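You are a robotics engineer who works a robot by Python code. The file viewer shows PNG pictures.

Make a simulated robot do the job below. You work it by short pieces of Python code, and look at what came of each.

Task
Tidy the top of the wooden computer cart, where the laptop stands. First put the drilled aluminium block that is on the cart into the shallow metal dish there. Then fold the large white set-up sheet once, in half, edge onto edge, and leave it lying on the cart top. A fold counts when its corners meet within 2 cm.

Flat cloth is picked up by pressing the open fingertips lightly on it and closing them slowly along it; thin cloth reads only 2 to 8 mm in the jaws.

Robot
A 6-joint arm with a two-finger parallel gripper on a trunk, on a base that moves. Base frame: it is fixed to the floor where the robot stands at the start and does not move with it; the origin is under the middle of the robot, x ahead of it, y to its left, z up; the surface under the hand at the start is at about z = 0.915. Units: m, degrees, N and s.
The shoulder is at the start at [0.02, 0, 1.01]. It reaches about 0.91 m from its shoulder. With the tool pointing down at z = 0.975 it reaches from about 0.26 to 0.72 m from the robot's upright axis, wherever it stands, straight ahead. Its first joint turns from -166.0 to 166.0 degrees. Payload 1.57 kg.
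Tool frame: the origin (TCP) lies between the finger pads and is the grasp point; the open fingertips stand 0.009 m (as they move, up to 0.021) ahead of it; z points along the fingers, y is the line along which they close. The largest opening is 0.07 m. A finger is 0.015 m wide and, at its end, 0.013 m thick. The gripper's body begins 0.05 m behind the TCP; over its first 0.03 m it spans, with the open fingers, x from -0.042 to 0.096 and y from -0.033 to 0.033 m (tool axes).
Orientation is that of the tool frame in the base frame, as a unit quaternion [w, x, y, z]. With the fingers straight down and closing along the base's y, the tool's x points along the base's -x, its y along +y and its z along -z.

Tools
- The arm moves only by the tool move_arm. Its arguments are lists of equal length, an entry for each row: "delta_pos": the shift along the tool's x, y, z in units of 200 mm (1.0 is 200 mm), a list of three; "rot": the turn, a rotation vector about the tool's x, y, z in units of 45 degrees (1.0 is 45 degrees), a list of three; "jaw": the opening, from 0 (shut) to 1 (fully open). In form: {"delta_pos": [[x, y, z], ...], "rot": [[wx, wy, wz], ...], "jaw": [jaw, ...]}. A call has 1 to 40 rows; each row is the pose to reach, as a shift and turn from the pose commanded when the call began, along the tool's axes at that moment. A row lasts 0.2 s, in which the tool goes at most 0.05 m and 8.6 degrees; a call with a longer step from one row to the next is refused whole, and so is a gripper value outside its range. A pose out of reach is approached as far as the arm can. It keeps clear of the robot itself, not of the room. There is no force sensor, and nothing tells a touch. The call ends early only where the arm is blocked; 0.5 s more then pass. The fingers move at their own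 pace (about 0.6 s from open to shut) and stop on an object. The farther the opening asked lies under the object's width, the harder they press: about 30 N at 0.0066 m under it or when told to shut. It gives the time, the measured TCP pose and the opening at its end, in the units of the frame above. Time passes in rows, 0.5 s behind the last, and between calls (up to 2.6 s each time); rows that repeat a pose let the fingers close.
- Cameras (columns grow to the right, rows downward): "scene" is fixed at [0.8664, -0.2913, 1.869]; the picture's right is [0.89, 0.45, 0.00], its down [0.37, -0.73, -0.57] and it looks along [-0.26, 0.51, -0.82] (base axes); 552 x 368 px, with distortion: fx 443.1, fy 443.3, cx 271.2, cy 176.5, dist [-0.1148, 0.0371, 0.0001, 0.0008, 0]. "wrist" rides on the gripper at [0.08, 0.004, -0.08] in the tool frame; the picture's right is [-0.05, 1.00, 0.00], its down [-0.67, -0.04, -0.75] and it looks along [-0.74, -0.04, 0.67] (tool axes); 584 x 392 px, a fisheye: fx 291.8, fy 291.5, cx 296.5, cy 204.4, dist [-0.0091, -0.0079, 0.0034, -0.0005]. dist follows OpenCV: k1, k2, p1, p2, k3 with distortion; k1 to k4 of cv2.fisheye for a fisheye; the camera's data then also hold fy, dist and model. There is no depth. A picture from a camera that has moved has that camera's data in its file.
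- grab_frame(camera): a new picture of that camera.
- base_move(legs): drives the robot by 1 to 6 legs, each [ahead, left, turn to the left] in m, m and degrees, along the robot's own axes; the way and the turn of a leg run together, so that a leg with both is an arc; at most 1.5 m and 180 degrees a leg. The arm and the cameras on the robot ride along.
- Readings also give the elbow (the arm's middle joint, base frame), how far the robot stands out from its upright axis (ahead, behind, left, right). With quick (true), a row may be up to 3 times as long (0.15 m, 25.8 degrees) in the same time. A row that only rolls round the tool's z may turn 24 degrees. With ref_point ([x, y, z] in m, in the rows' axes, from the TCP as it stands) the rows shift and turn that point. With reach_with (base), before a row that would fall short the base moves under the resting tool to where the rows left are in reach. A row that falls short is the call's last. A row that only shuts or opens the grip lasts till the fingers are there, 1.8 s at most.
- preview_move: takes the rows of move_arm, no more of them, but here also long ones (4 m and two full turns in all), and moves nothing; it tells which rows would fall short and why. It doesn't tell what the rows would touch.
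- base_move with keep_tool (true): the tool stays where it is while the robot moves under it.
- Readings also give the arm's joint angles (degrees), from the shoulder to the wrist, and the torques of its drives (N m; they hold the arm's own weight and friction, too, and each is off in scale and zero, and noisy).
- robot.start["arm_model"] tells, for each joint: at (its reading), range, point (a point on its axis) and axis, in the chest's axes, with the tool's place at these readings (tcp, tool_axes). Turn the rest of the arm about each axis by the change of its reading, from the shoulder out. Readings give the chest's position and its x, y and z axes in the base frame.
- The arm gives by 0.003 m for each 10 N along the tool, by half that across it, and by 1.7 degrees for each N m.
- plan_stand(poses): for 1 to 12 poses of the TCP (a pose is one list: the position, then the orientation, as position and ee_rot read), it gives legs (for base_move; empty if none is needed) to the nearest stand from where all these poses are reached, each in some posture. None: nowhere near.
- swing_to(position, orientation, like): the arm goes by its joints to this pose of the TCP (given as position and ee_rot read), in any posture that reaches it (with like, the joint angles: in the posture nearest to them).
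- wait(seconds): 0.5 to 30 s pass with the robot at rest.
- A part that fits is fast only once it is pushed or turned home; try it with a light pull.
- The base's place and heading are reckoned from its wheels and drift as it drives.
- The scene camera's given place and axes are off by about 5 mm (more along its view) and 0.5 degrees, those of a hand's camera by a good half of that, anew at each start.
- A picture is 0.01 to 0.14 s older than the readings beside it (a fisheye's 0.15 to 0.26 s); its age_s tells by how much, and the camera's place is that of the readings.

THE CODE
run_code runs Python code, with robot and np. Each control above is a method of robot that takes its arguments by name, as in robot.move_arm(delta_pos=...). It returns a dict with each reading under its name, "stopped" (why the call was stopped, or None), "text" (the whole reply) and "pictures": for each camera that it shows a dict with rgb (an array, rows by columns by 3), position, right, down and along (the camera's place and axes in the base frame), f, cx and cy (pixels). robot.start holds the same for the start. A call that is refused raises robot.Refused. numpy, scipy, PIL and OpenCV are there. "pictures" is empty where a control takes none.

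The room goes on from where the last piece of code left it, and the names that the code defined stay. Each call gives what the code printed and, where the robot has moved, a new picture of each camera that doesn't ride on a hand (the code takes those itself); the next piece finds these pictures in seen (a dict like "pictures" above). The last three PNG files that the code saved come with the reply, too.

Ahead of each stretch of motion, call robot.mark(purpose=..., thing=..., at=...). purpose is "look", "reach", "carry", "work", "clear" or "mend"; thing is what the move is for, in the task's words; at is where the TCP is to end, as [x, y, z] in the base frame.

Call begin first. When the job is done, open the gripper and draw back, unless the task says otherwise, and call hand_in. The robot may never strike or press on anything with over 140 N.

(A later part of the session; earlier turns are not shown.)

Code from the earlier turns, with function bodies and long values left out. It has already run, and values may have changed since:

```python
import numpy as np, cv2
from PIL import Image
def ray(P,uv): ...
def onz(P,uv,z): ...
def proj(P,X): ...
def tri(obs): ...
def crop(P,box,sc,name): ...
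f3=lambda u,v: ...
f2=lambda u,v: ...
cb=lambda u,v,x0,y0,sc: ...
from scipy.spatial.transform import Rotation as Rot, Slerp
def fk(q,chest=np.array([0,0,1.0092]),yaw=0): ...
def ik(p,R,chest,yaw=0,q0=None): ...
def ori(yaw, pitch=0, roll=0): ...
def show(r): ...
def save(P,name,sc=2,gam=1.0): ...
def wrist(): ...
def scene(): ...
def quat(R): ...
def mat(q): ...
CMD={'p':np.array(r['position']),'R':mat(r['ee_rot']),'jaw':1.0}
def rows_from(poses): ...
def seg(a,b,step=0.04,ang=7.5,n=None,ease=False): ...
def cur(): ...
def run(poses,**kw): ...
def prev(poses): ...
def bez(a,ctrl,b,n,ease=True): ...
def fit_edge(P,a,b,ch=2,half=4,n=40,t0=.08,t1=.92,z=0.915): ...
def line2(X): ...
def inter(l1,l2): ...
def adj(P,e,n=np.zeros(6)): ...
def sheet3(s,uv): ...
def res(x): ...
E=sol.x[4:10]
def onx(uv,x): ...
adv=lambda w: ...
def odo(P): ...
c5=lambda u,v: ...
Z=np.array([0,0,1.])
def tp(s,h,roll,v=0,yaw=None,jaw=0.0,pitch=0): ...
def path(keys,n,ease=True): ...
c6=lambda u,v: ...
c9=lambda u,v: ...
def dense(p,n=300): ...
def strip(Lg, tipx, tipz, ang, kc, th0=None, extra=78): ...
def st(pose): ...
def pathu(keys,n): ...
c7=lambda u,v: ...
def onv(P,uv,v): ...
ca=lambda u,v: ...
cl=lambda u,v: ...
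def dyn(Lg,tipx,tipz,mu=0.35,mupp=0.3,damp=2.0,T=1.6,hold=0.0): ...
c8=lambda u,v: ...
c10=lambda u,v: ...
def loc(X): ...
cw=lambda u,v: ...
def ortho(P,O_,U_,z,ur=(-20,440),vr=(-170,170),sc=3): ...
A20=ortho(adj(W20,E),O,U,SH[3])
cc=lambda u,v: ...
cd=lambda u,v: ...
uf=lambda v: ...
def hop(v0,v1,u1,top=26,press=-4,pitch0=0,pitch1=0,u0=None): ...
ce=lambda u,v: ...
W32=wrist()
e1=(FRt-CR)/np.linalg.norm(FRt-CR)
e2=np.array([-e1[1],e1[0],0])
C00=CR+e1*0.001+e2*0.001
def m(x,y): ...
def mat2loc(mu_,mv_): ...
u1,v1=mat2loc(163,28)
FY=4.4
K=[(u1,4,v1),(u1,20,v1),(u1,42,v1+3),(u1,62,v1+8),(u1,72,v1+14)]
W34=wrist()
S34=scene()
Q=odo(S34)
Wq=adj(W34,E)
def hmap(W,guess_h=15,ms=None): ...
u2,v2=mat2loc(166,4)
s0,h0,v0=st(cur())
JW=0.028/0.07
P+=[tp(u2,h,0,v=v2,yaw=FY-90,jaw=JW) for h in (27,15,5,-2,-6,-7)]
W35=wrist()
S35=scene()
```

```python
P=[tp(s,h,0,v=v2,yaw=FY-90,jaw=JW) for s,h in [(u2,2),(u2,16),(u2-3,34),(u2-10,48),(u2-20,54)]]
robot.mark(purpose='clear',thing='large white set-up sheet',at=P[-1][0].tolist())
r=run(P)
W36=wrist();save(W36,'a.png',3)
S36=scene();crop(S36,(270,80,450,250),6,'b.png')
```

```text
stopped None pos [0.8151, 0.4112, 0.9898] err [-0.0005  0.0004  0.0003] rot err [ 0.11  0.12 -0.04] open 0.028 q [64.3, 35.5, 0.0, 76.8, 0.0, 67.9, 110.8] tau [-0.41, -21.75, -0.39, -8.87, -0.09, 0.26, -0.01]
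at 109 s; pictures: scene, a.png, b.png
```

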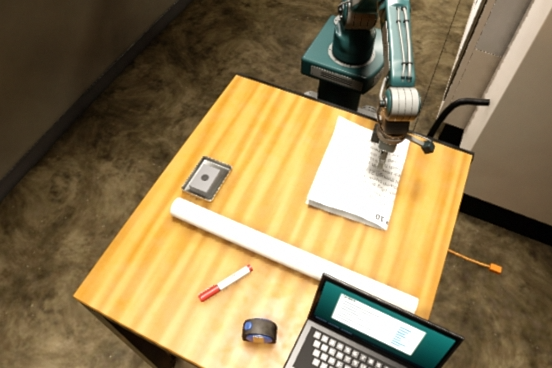

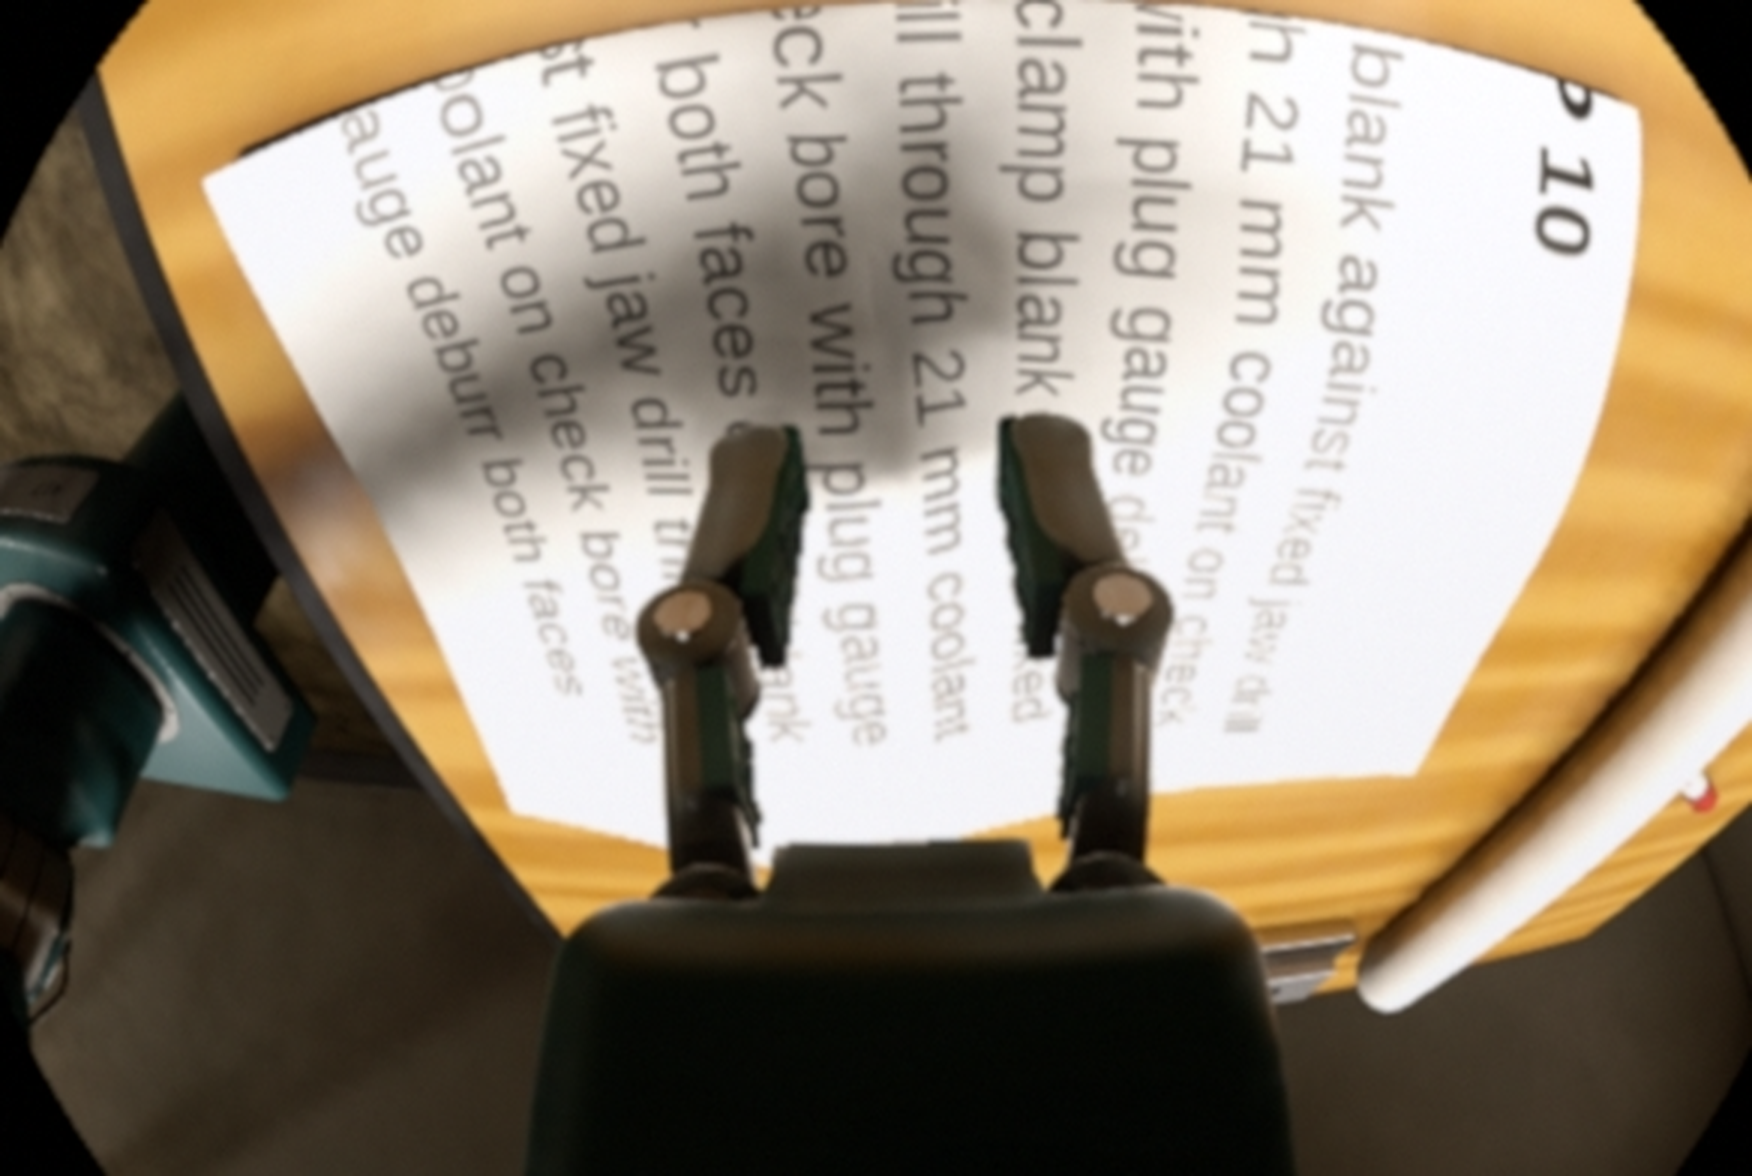

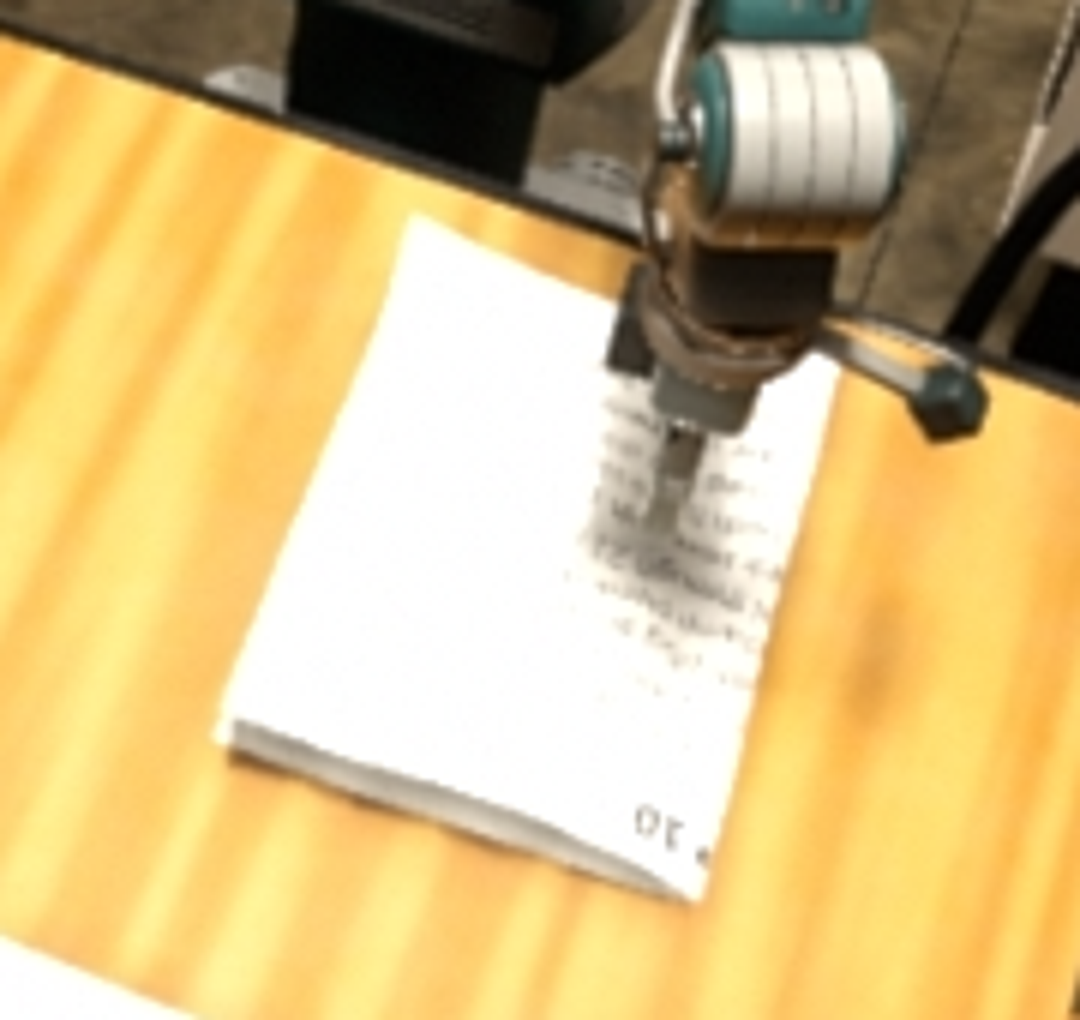

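```python
Q=odo(S36);Wq=adj(W36,E);M3=np.c_[e1,e2,Z]
def mm(x): return ((np.atleast_2d(x)-C00+[0,0,0.002])@M3*1000).round(0)
for nm,a_,b_ in [('topR',(220,710),(1416,775)),('topL',(416,213),(513,810)),('foldL',(841,362),(203,183)),('foldR',(699,902),(1638,108))]:
    x,e=tri([(Q,ce(*a_)),(Wq,f3(*b_))]);print(nm,mm(x),e)
print('botR',mm(onz(Q,ce(213,742),0.917)))
def onplane(P,uv,n,d0):
    d=ray(P,uv);t=((C00+n*d0/1000-P['position'])@n)/(d@n);return mm(P['position']+t[:,None]*d)
print('open edge',onplane(Wq,[f3(*p) for p in [(513,810),(660,840),(770,865),(970,835),(1055,815),(1160,792),(1300,776),(1416,775)]],e1,3).tolist())
print('left edge',onplane(Wq,[f3(*p) for p in [(203,183),(260,300),(340,450),(420,600),(513,810)]],e2,296).tolist())
print('right edge',onplane(Wq,[f3(*p) for p in [(1638,108),(1638,230),(1605,410),(1540,540),(1470,670),(1416,775)]],e2,1).tolist())
def hfeat(Wq,fe):
    for k,(a_,b_) in fe.items():
        mu_,mv_=m(*a_);d=ray(Wq,f3(*b_))[0];Xp=C00+e1*(mu_+1)/1000+e2*(mv_+148.5)/1000
        t=((Xp-Wq['position'])[:2]@d[:2])/(d[:2]@d[:2]);X=Wq['position']+t*d
        print('%10s'%k,round(mu_),round(mv_),'h',round((X[2]-0.9135)*1000),'res',((X-Xp)[:2]*1000).round(0))
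hfeat(Wq,{'blank k':((205,380),(785,742)),'gauge e':((195,437),(870,745)),'coolant t':((182,502),(950,740)),'fixed d':((177,565),(1025,722)),'drill l':((132,752),(1240,732)),'check k':((148,688),(1170,722)),'21':((430,503),(940,420)),'with h':((455,438),(840,432)),'faces s':((480,378),(735,398)),'through h':((502,503),(938,325)),'bore e':((537,440),(825,278)),'clamp p':((577,566),(1040,202)),'blank k2':((452,566),(1048,398)),'mm m':((320,503),(945,555)),'plug g':((332,437),(850,585))})
```

```text
topR [[ 4. -4. 33.]] [0.0015, 0.0015]
topL [[ -1. 289.  31.]] [0.0034, 0.0034]
foldL [[206. 289.  15.]] [0.0031, 0.0031]
foldR [[210.  -1.   6.]] [0.0006, 0.0006]
botR [[ 1. -0.  2.]]
open edge [[3.0, 283.0, 31.0], [3.0, 231.0, 40.0], [3.0, 197.0, 47.0], [3.0, 140.0, 39.0], [3.0, 115.0, 34.0], [3.0, 82.0, 28.0], [3.0, 36.0, 27.0], [3.0, -7.0, 31.0]]
left edge [[204.0, 296.0, 4.0], [171.0, 296.0, 1.0], [124.0, 296.0, -2.0], [69.0, 296.0, -0.0], [-18.0, 296.0, 19.0]]
right edge [[209.0, 1.0, 9.0], [185.0, 1.0, 19.0], [146.0, 1.0, 29.0], [106.0, 1.0, 29.0], [59.0, 1.0, 31.0], [14.0, 1.0, 37.0]]
   blank k 49 46 h 36 res [-1. -8.]
   gauge e 45 27 h 36 res [ -0. -10.]
 coolant t 41 6 h 33 res [ 1. -9.]
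   fixed d 39 -15 h 28 res [ 2. -8.]
   drill l 25 -76 h 27 res [ 4. -8.]
   check k 30 -55 h 25 res [ 3. -8.]
        21 123 6 h 10 res [ 1. -8.]
    with h 131 27 h 21 res [ -1. -11.]
   faces s 139 47 h 16 res [ -3. -10.]
 through h 146 6 h 13 res [ 1. -8.]
    bore e 158 26 h 9 res [-1. -9.]
   clamp p 171 -15 h 17 res [ 2. -5.]
  blank k2 130 -15 h 16 res [ 3. -8.]
      mm m 86 6 h 13 res [ 1. -9.]
    plug g 90 27 h 23 res [-0. -9.]
at 109 s; pictures: none, as the robot has not moved
```

```python
JW2=0.012/0.07
ua,va=mat2loc(73,-2);ub,vb=mat2loc(26,-2);s0,h0,v0=st(cur())
K=[(s0-22,55,v0-2),(s0-48,52,va),(ua+4,42,va),(ua,28,va),(ua,15,va),(ua,5,va),(ua,-2,va),(ua,-6,va),(ua,-7,va),
   (ua,4,va),(ua-3,22,va),(ua-20,34,va),(ub+5,32,vb),(ub,19,vb),(ub,7,vb),(ub,-1,vb),(ub,-6,vb),(ub,-7,vb)]
P=[tp(s,h,0,v=v,yaw=FY-90,jaw=JW2) for s,h,v in K]
robot.mark(purpose='work',thing='large white set-up sheet',at=P[-1][0].tolist())
prev(P)
r=run(P)
S37=scene();crop(S37,(270,80,450,250),6,'c.png')
P=[tp(s,h,0,v=vb,yaw=FY-90,jaw=JW2) for s,h in [(ub,2),(ub,16),(ub+2,34),(ub+8,52),(ub+18,64)]]
robot.mark(purpose='clear',thing='large white set-up sheet',at=P[-1][0].tolist())
r=run(P)
W38=wrist();save(W38,'a.png',3)
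S38=scene();crop(S38,(270,80,450,250),6,'b.png')
```

```text
every row is in reach
stopped None pos [0.6972, 0.3951, 0.9356] err [ 0.0008 -0.0003  0.0071] rot err [-0.11 -0.   -0.04] open 0.0121 q [75.9, 34.9, 0.0, 86.9, -0.1, 58.1, 99.2] tau [0.6, -10.65, -0.52, -2.36, -0.16, 0.03, -0.1]
stopped None pos [0.7149, 0.3976, 0.9997] err [0.0006 0.0011 0.0002] rot err [ 0.11  0.   -0.04] open 0.0121 q [74.1, 31.4, 0.0, 81.9, -0.1, 66.9, 101.1] tau [-0.34, -20.81, -0.48, -8.68, -0.05, 0.24, -0.03]
at 115 s; pictures: scene, c.png, a.png, b.png
```

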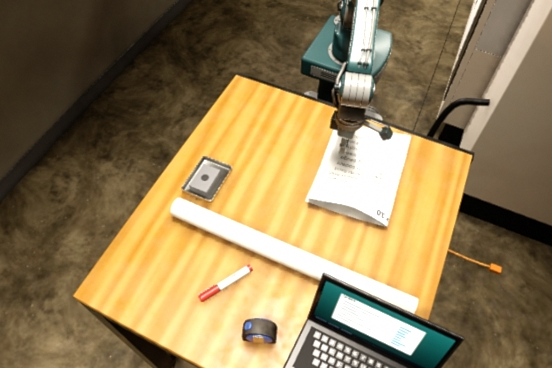

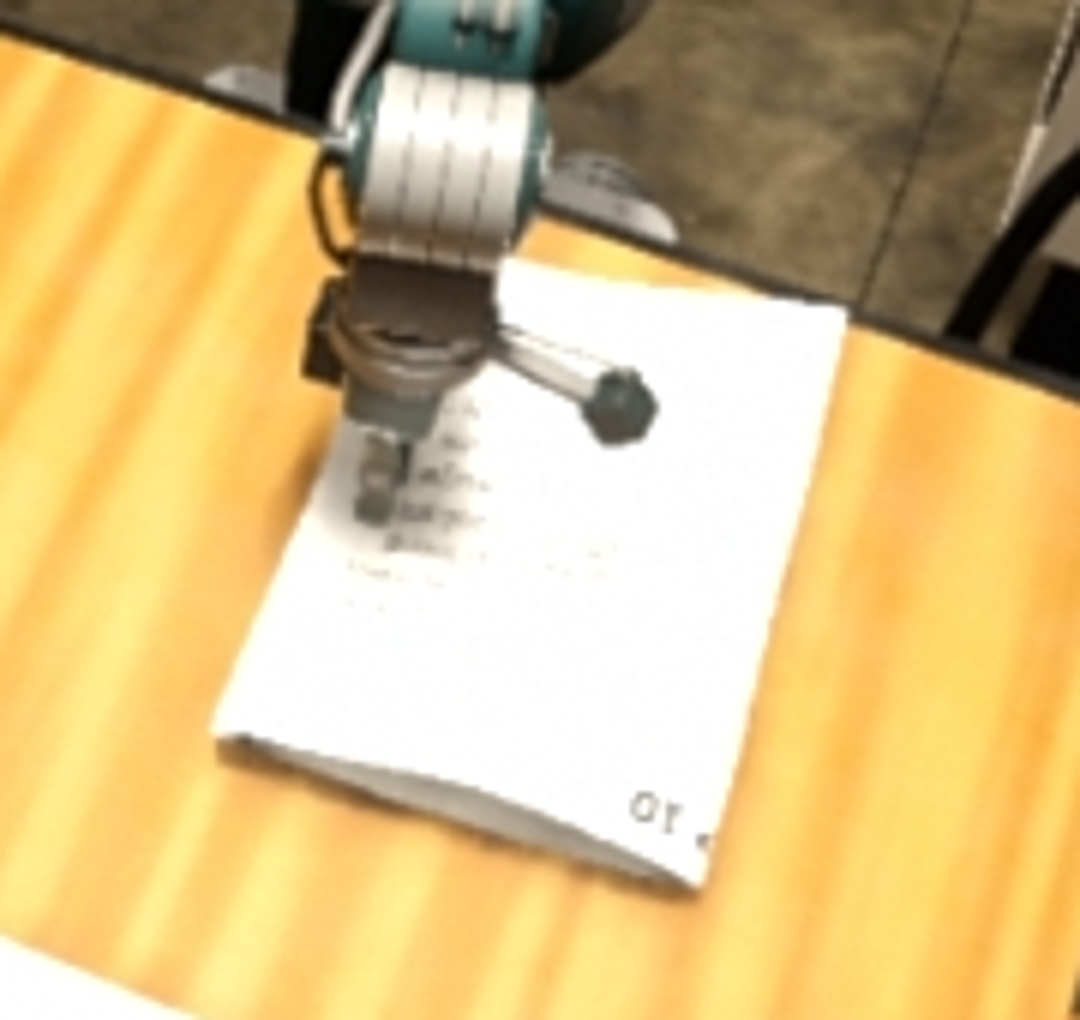

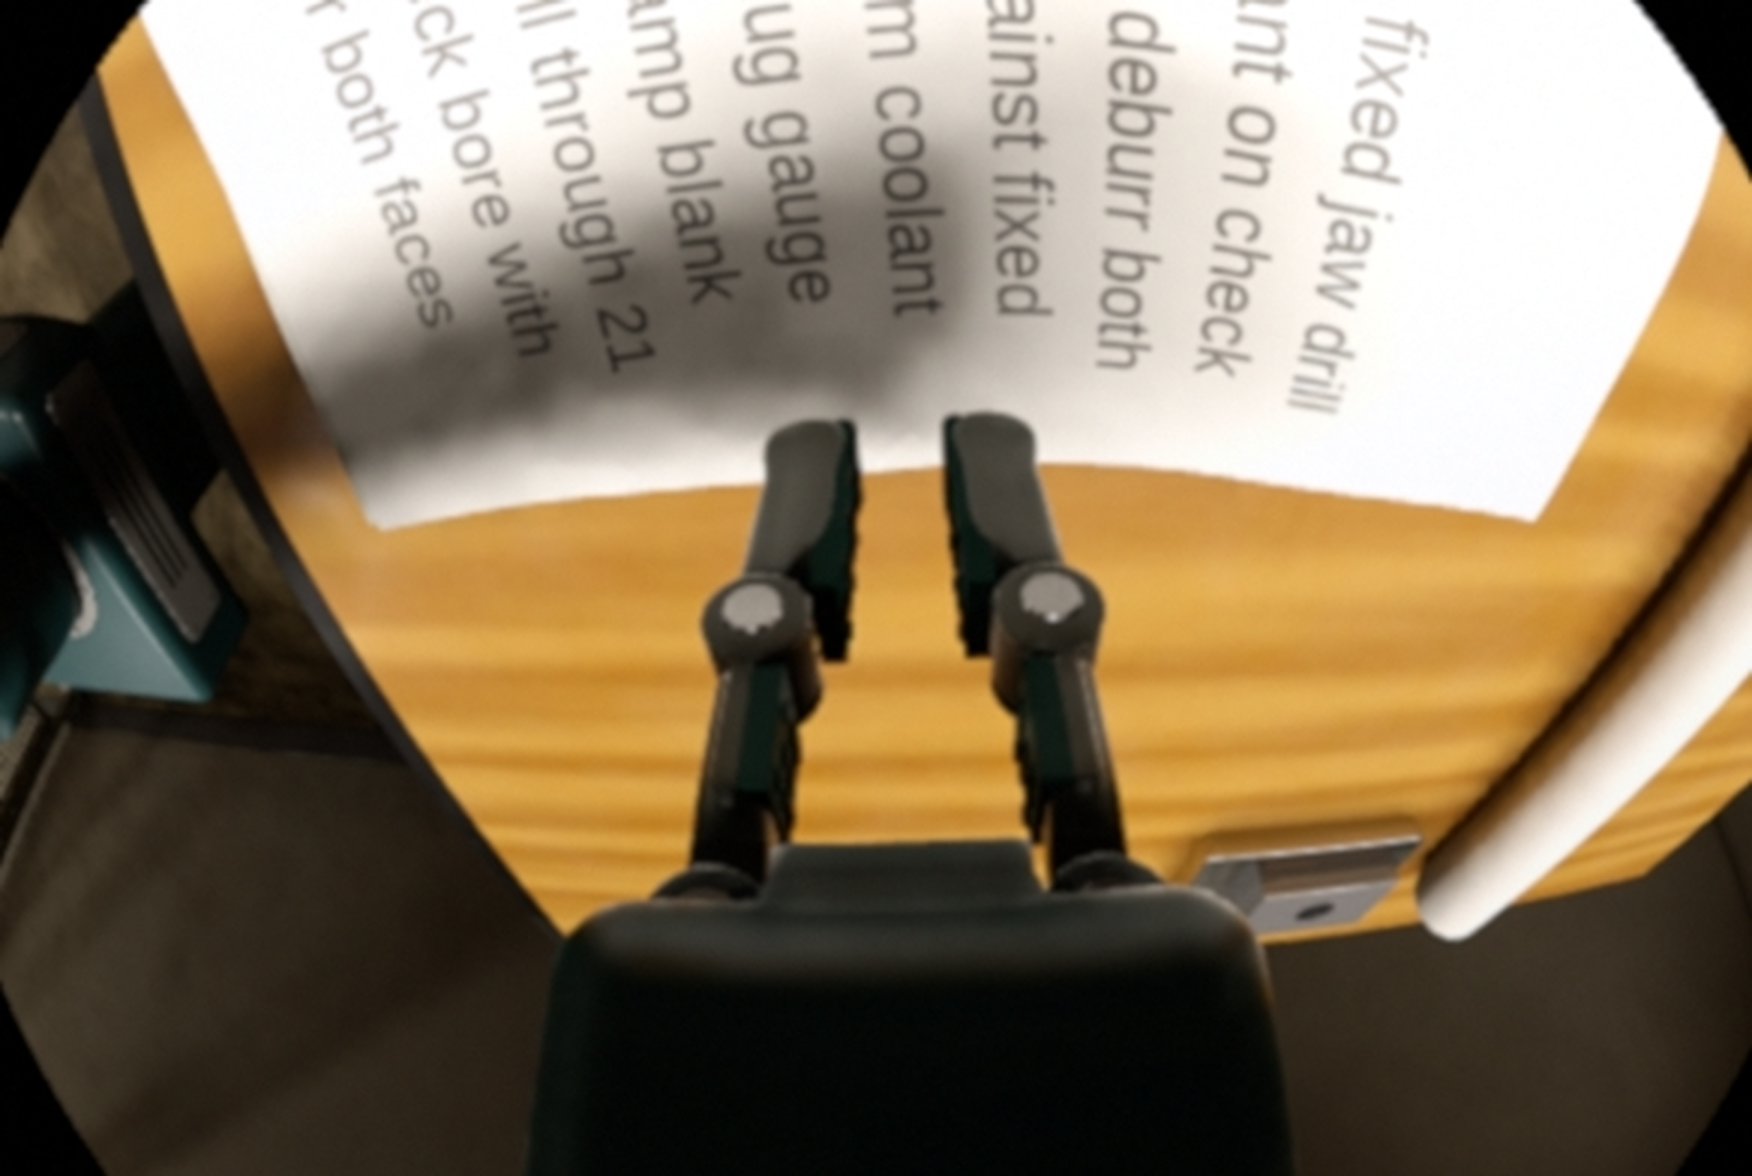

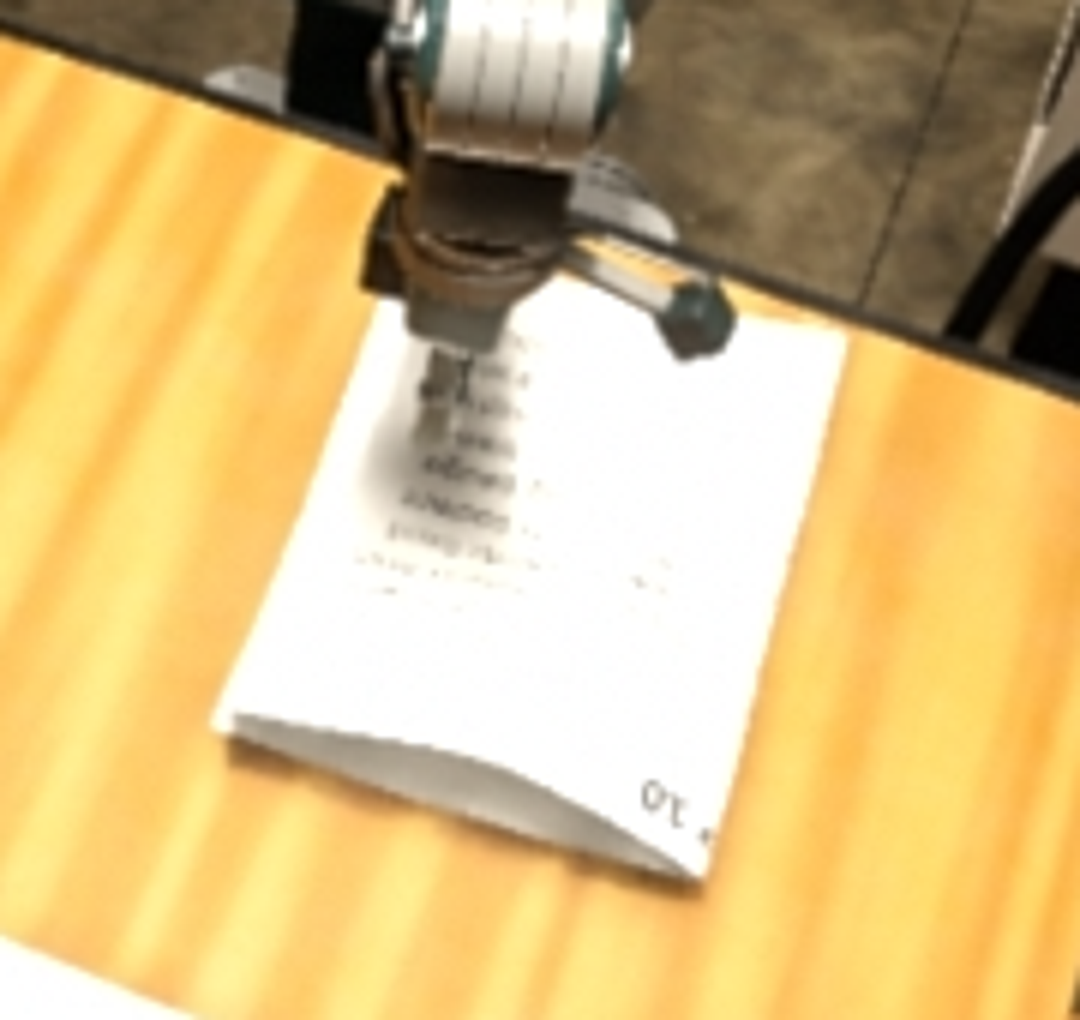

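```python
Q=odo(S38);Wq=adj(W38,E)
crop(S38,(298,185,335,215),28,'a.png')
x,e=tri([(Q,ce(222,708)),(Wq,f3(1535,522))]);print('topR',mm(x),e)
for z in (0.917,0.93,0.945):print(z,'botR',mm(onz(Q,ce(213,727),z)),'foldL',mm(onz(Q,ce(849,332),z)),'foldR',mm(onz(Q,ce(706,880),z)))
print('open edge',onplane(Wq,[f3(*p) for p in [(383,530),(560,500),(760,483),(900,468),(1050,462),(1200,476),(1400,503),(1535,522)]],e1,3).tolist())
print('open edge',onplane(Wq,[f3(*p) for p in [(383,530),(560,500),(760,483),(900,468),(1050,462),(1200,476),(1400,503),(1535,522)]],e1,0).tolist())
hfeat(Wq,{'blank k':((205,380),(712,300)),'gauge e':((195,437),(812,303)),'coolant t':((182,502),(918,315)),'fixed d':((177,565),(1020,316)),'drill l':((132,752),(1312,410)),'check k':((148,688),(1218,375)),'21':((165,315),(632,370))})
```

```text
topR [[ 6. -4. 35.]] [0.0017, 0.0017]
0.917 botR [[-1.  7.  2.]] foldL [[207. 325.   2.]] foldR [[211.  12.   2.]]
0.93 botR [[ 1. -1. 15.]] foldL [[206. 313.  15.]] foldR [[210.   4.  15.]]
0.945 botR [[  3. -10.  30.]] foldL [[205. 299.  30.]] foldR [[209.  -5.  30.]]
open edge [[3.0, 282.0, 19.0], [3.0, 231.0, 14.0], [3.0, 181.0, 13.0], [3.0, 150.0, 10.0], [3.0, 115.0, 9.0], [3.0, 81.0, 15.0], [3.0, 31.0, 24.0], [3.0, -10.0, 30.0]]
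open edge [[0.0, 285.0, 16.0], [0.0, 233.0, 10.0], [0.0, 182.0, 9.0], [-0.0, 150.0, 6.0], [0.0, 115.0, 5.0], [0.0, 79.0, 11.0], [0.0, 28.0, 21.0], [-0.0, -14.0, 27.0]]
   blank k 49 46 h 4 res [-4. -8.]
   gauge e 45 27 h 6 res [ -2. -10.]
 coolant t 41 6 h 10 res [  1. -10.]
   fixed d 39 -15 h 13 res [  3. -10.]
   drill l 25 -76 h 30 res [ 7. -7.]
   check k 30 -55 h 25 res [ 6. -8.]
        21 35 68 h 5 res [-5. -9.]
at 115 s; pictures: a.png
```

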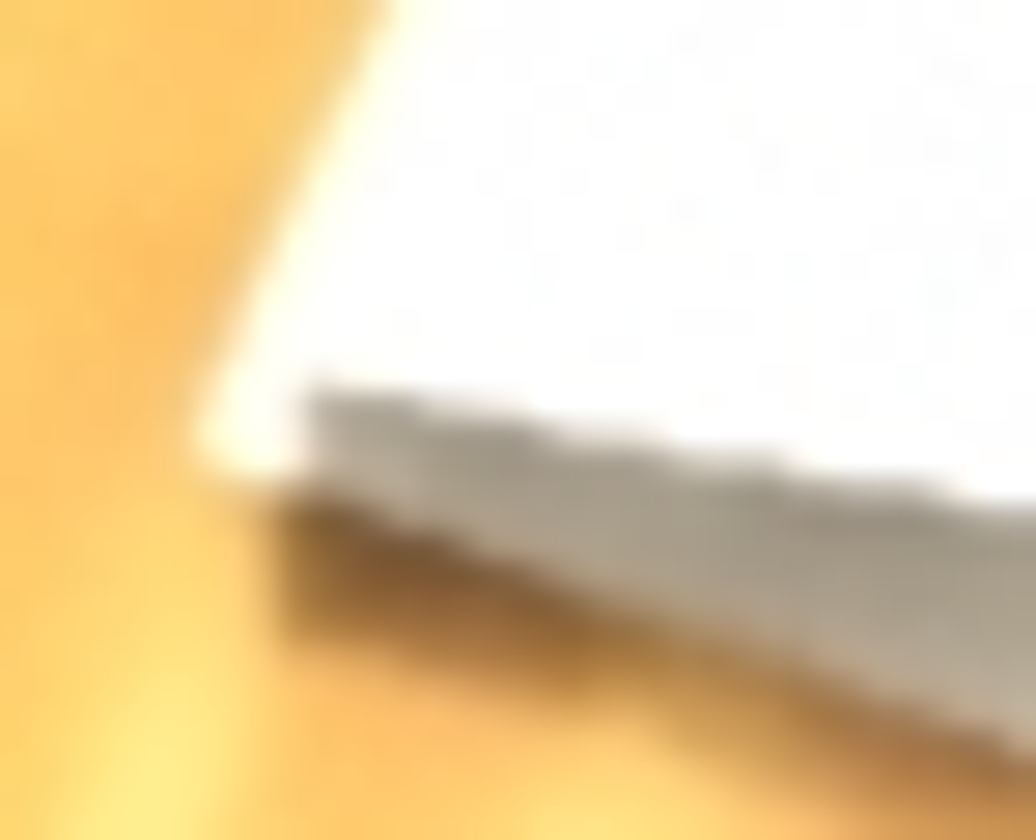

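```python
uc,vc=mat2loc(30,-124);s0,h0,v0=st(cur())
K=[(s0,66,v0-28),(s0-5,66,v0-62),(uc+3,60,v0-98),(uc,48,vc),(uc,33,vc),(uc,18,vc),(uc,6,vc),(uc,-2,vc),(uc,-5,vc),(uc,-5,vc)]
P=[tp(s,h,0,v=v,yaw=FY-90,jaw=JW2) for s,h,v in K]
robot.mark(purpose='work',thing='large white set-up sheet',at=P[-1][0].tolist())
prev(P)
r=run(P)
S39=scene();crop(S39,(270,80,450,250),6,'c.png')
P=[tp(uc,h,0,v=vc,yaw=FY-90,jaw=JW2) for h in (2,12,26,42)]
a=P[-1];b=tp(262,75,0,v=215,yaw=FY,jaw=JW2)
P+=bez(a,[a[0]+[0,0.02,0.06],b[0]+[0,-0.1,0.02]],b,13,ease=False)
robot.mark(purpose='clear',thing='large white set-up sheet',at=P[-1][0].tolist())
prev(P)
r=run(P)
W40=wrist();save(W40,'a.png',3)
S40=scene();crop(S40,(270,80,450,250),6,'b.png')
```

```text
every row is in reach
stopped None pos [0.7096, 0.2732, 0.9356] err [-0.     -0.0009  0.0051] rot err [-0.    0.11 -0.04] open 0.0121 q [77.2, 57.7, 0.0, 45.0, -0.1, 77.2, 97.9] tau [0.07, -18.76, -0.52, -5.21, 0.02, -0.23, -0.09]
every row is in reach
stopped None pos [0.7153, 0.5551, 1.0113] err [0.001  0.0011 0.0008] rot err [ 0.24  0.09 -0.1 ] open 0.0121 q [68.3, 9.0, 0.0, 113.2, 0.1, 58.0, 16.7] tau [-0.49, -12.94, -0.46, -8.29, -0.1, 0.16, -0.03]
at 121 s; pictures: scene, c.png, a.png, b.png
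```

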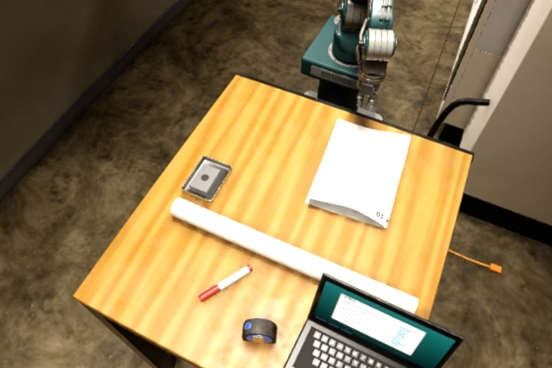

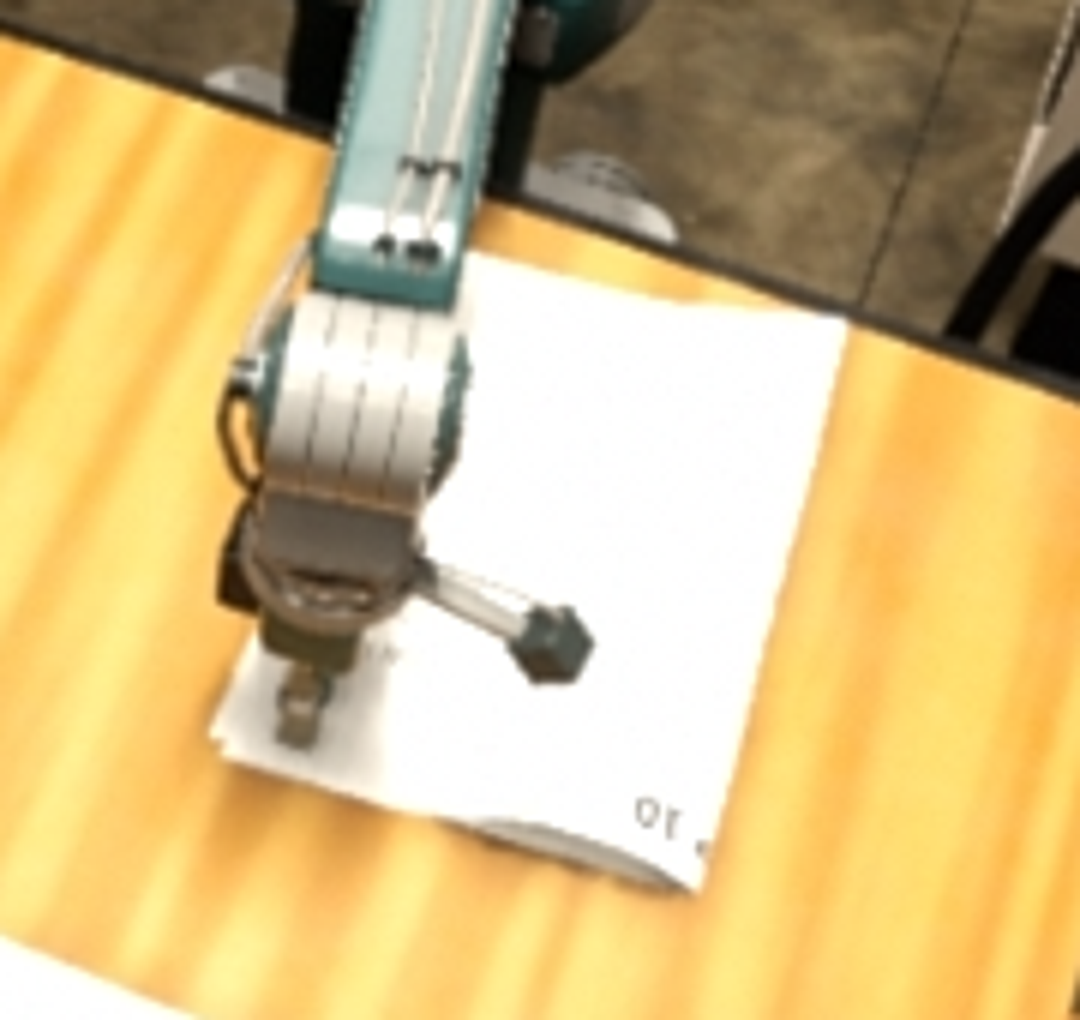

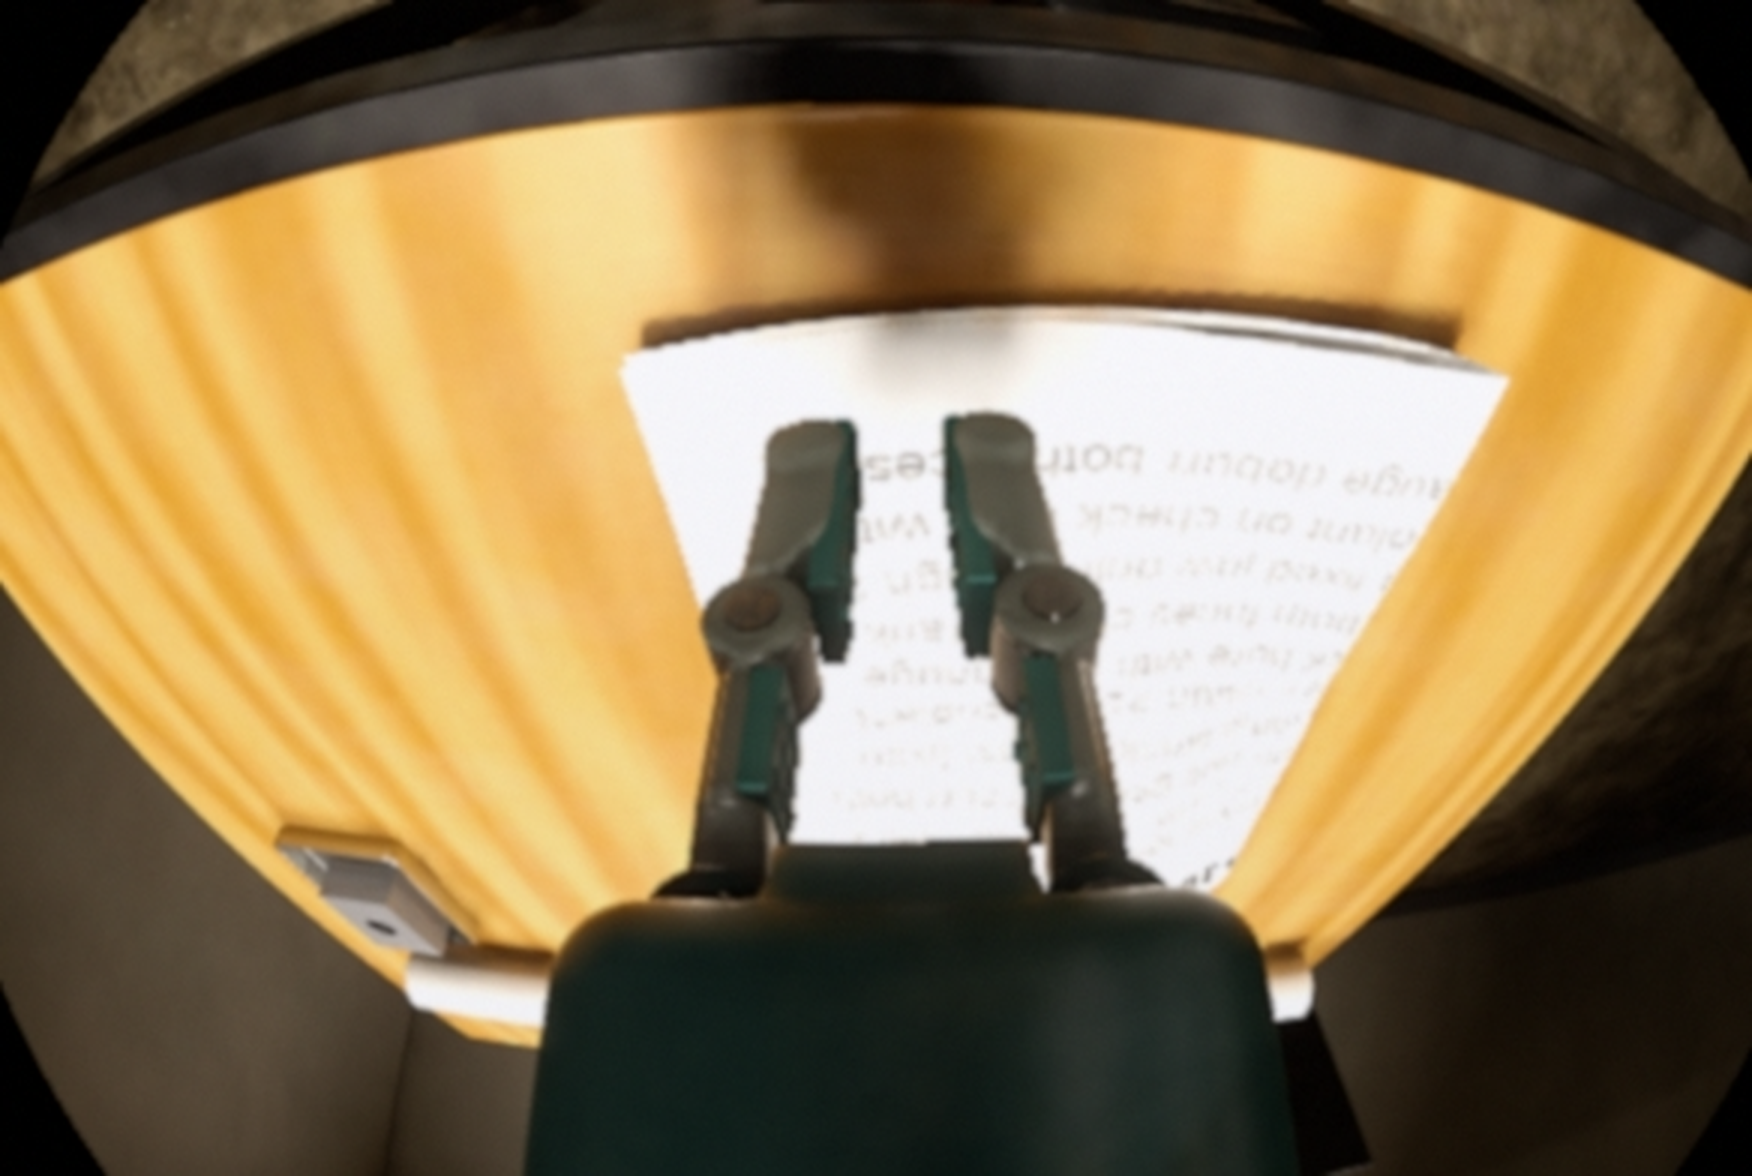

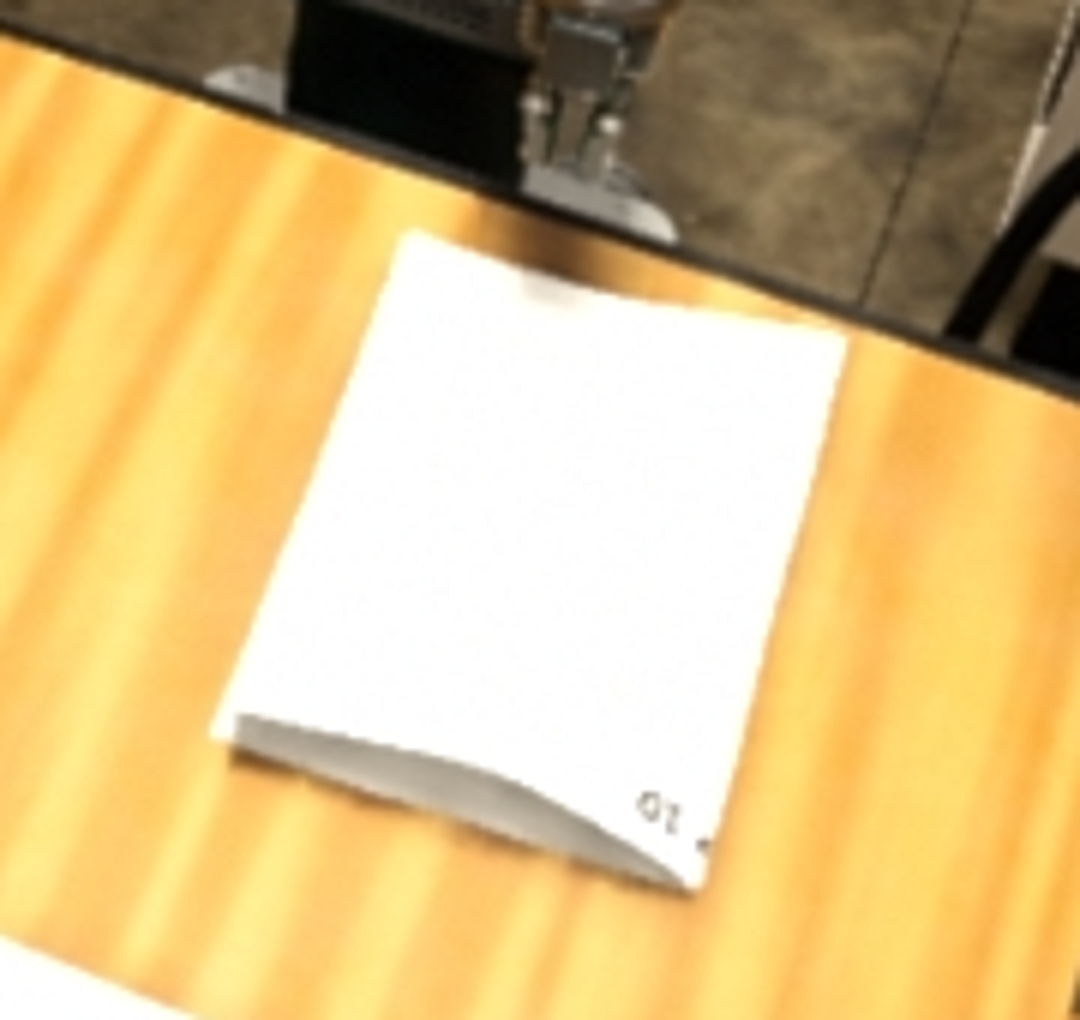

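```python
ud,vd=mat2loc(175,21-6);s0,h0,v0=st(cur());print(ud,vd)
a=cur();b=tp(ud,40,0,v=vd,yaw=FY,jaw=0)
P=bez(a,[tp(ud-10,72,0,v=vd+30)[0]],b,7,ease=False);P=[(p,R,0.0) for p,R,j in P]
robot.mark(purpose='work',thing='large white set-up sheet',at=tp(ud,0,0,v=vd)[0].tolist())
r=run(P)
W41=wrist();save(W41,'a.png',3,1.6)
A=ortho(adj(W41,E),C00+e2*0.1425,e1,0.9135+0.012,ur=(90,230),vr=(-110,60),sc=7);Image.fromarray(A).save('b.png')
```

```text
383.40610585374867 77.28746865351864
stopped None pos [0.8442, 0.4224, 0.9752] err [ 0.0005 -0.0013 -0.0003] rot err [ 0.4   0.26 -0.1 ] open 0.0001 q [61.3, 36.7, 0.0, 76.9, 0.1, 66.6, 23.8] tau [-0.64, -22.32, -0.55, -8.13, 0.04, 0.13, -0.04]
at 123 s; pictures: scene, a.png, b.png
```

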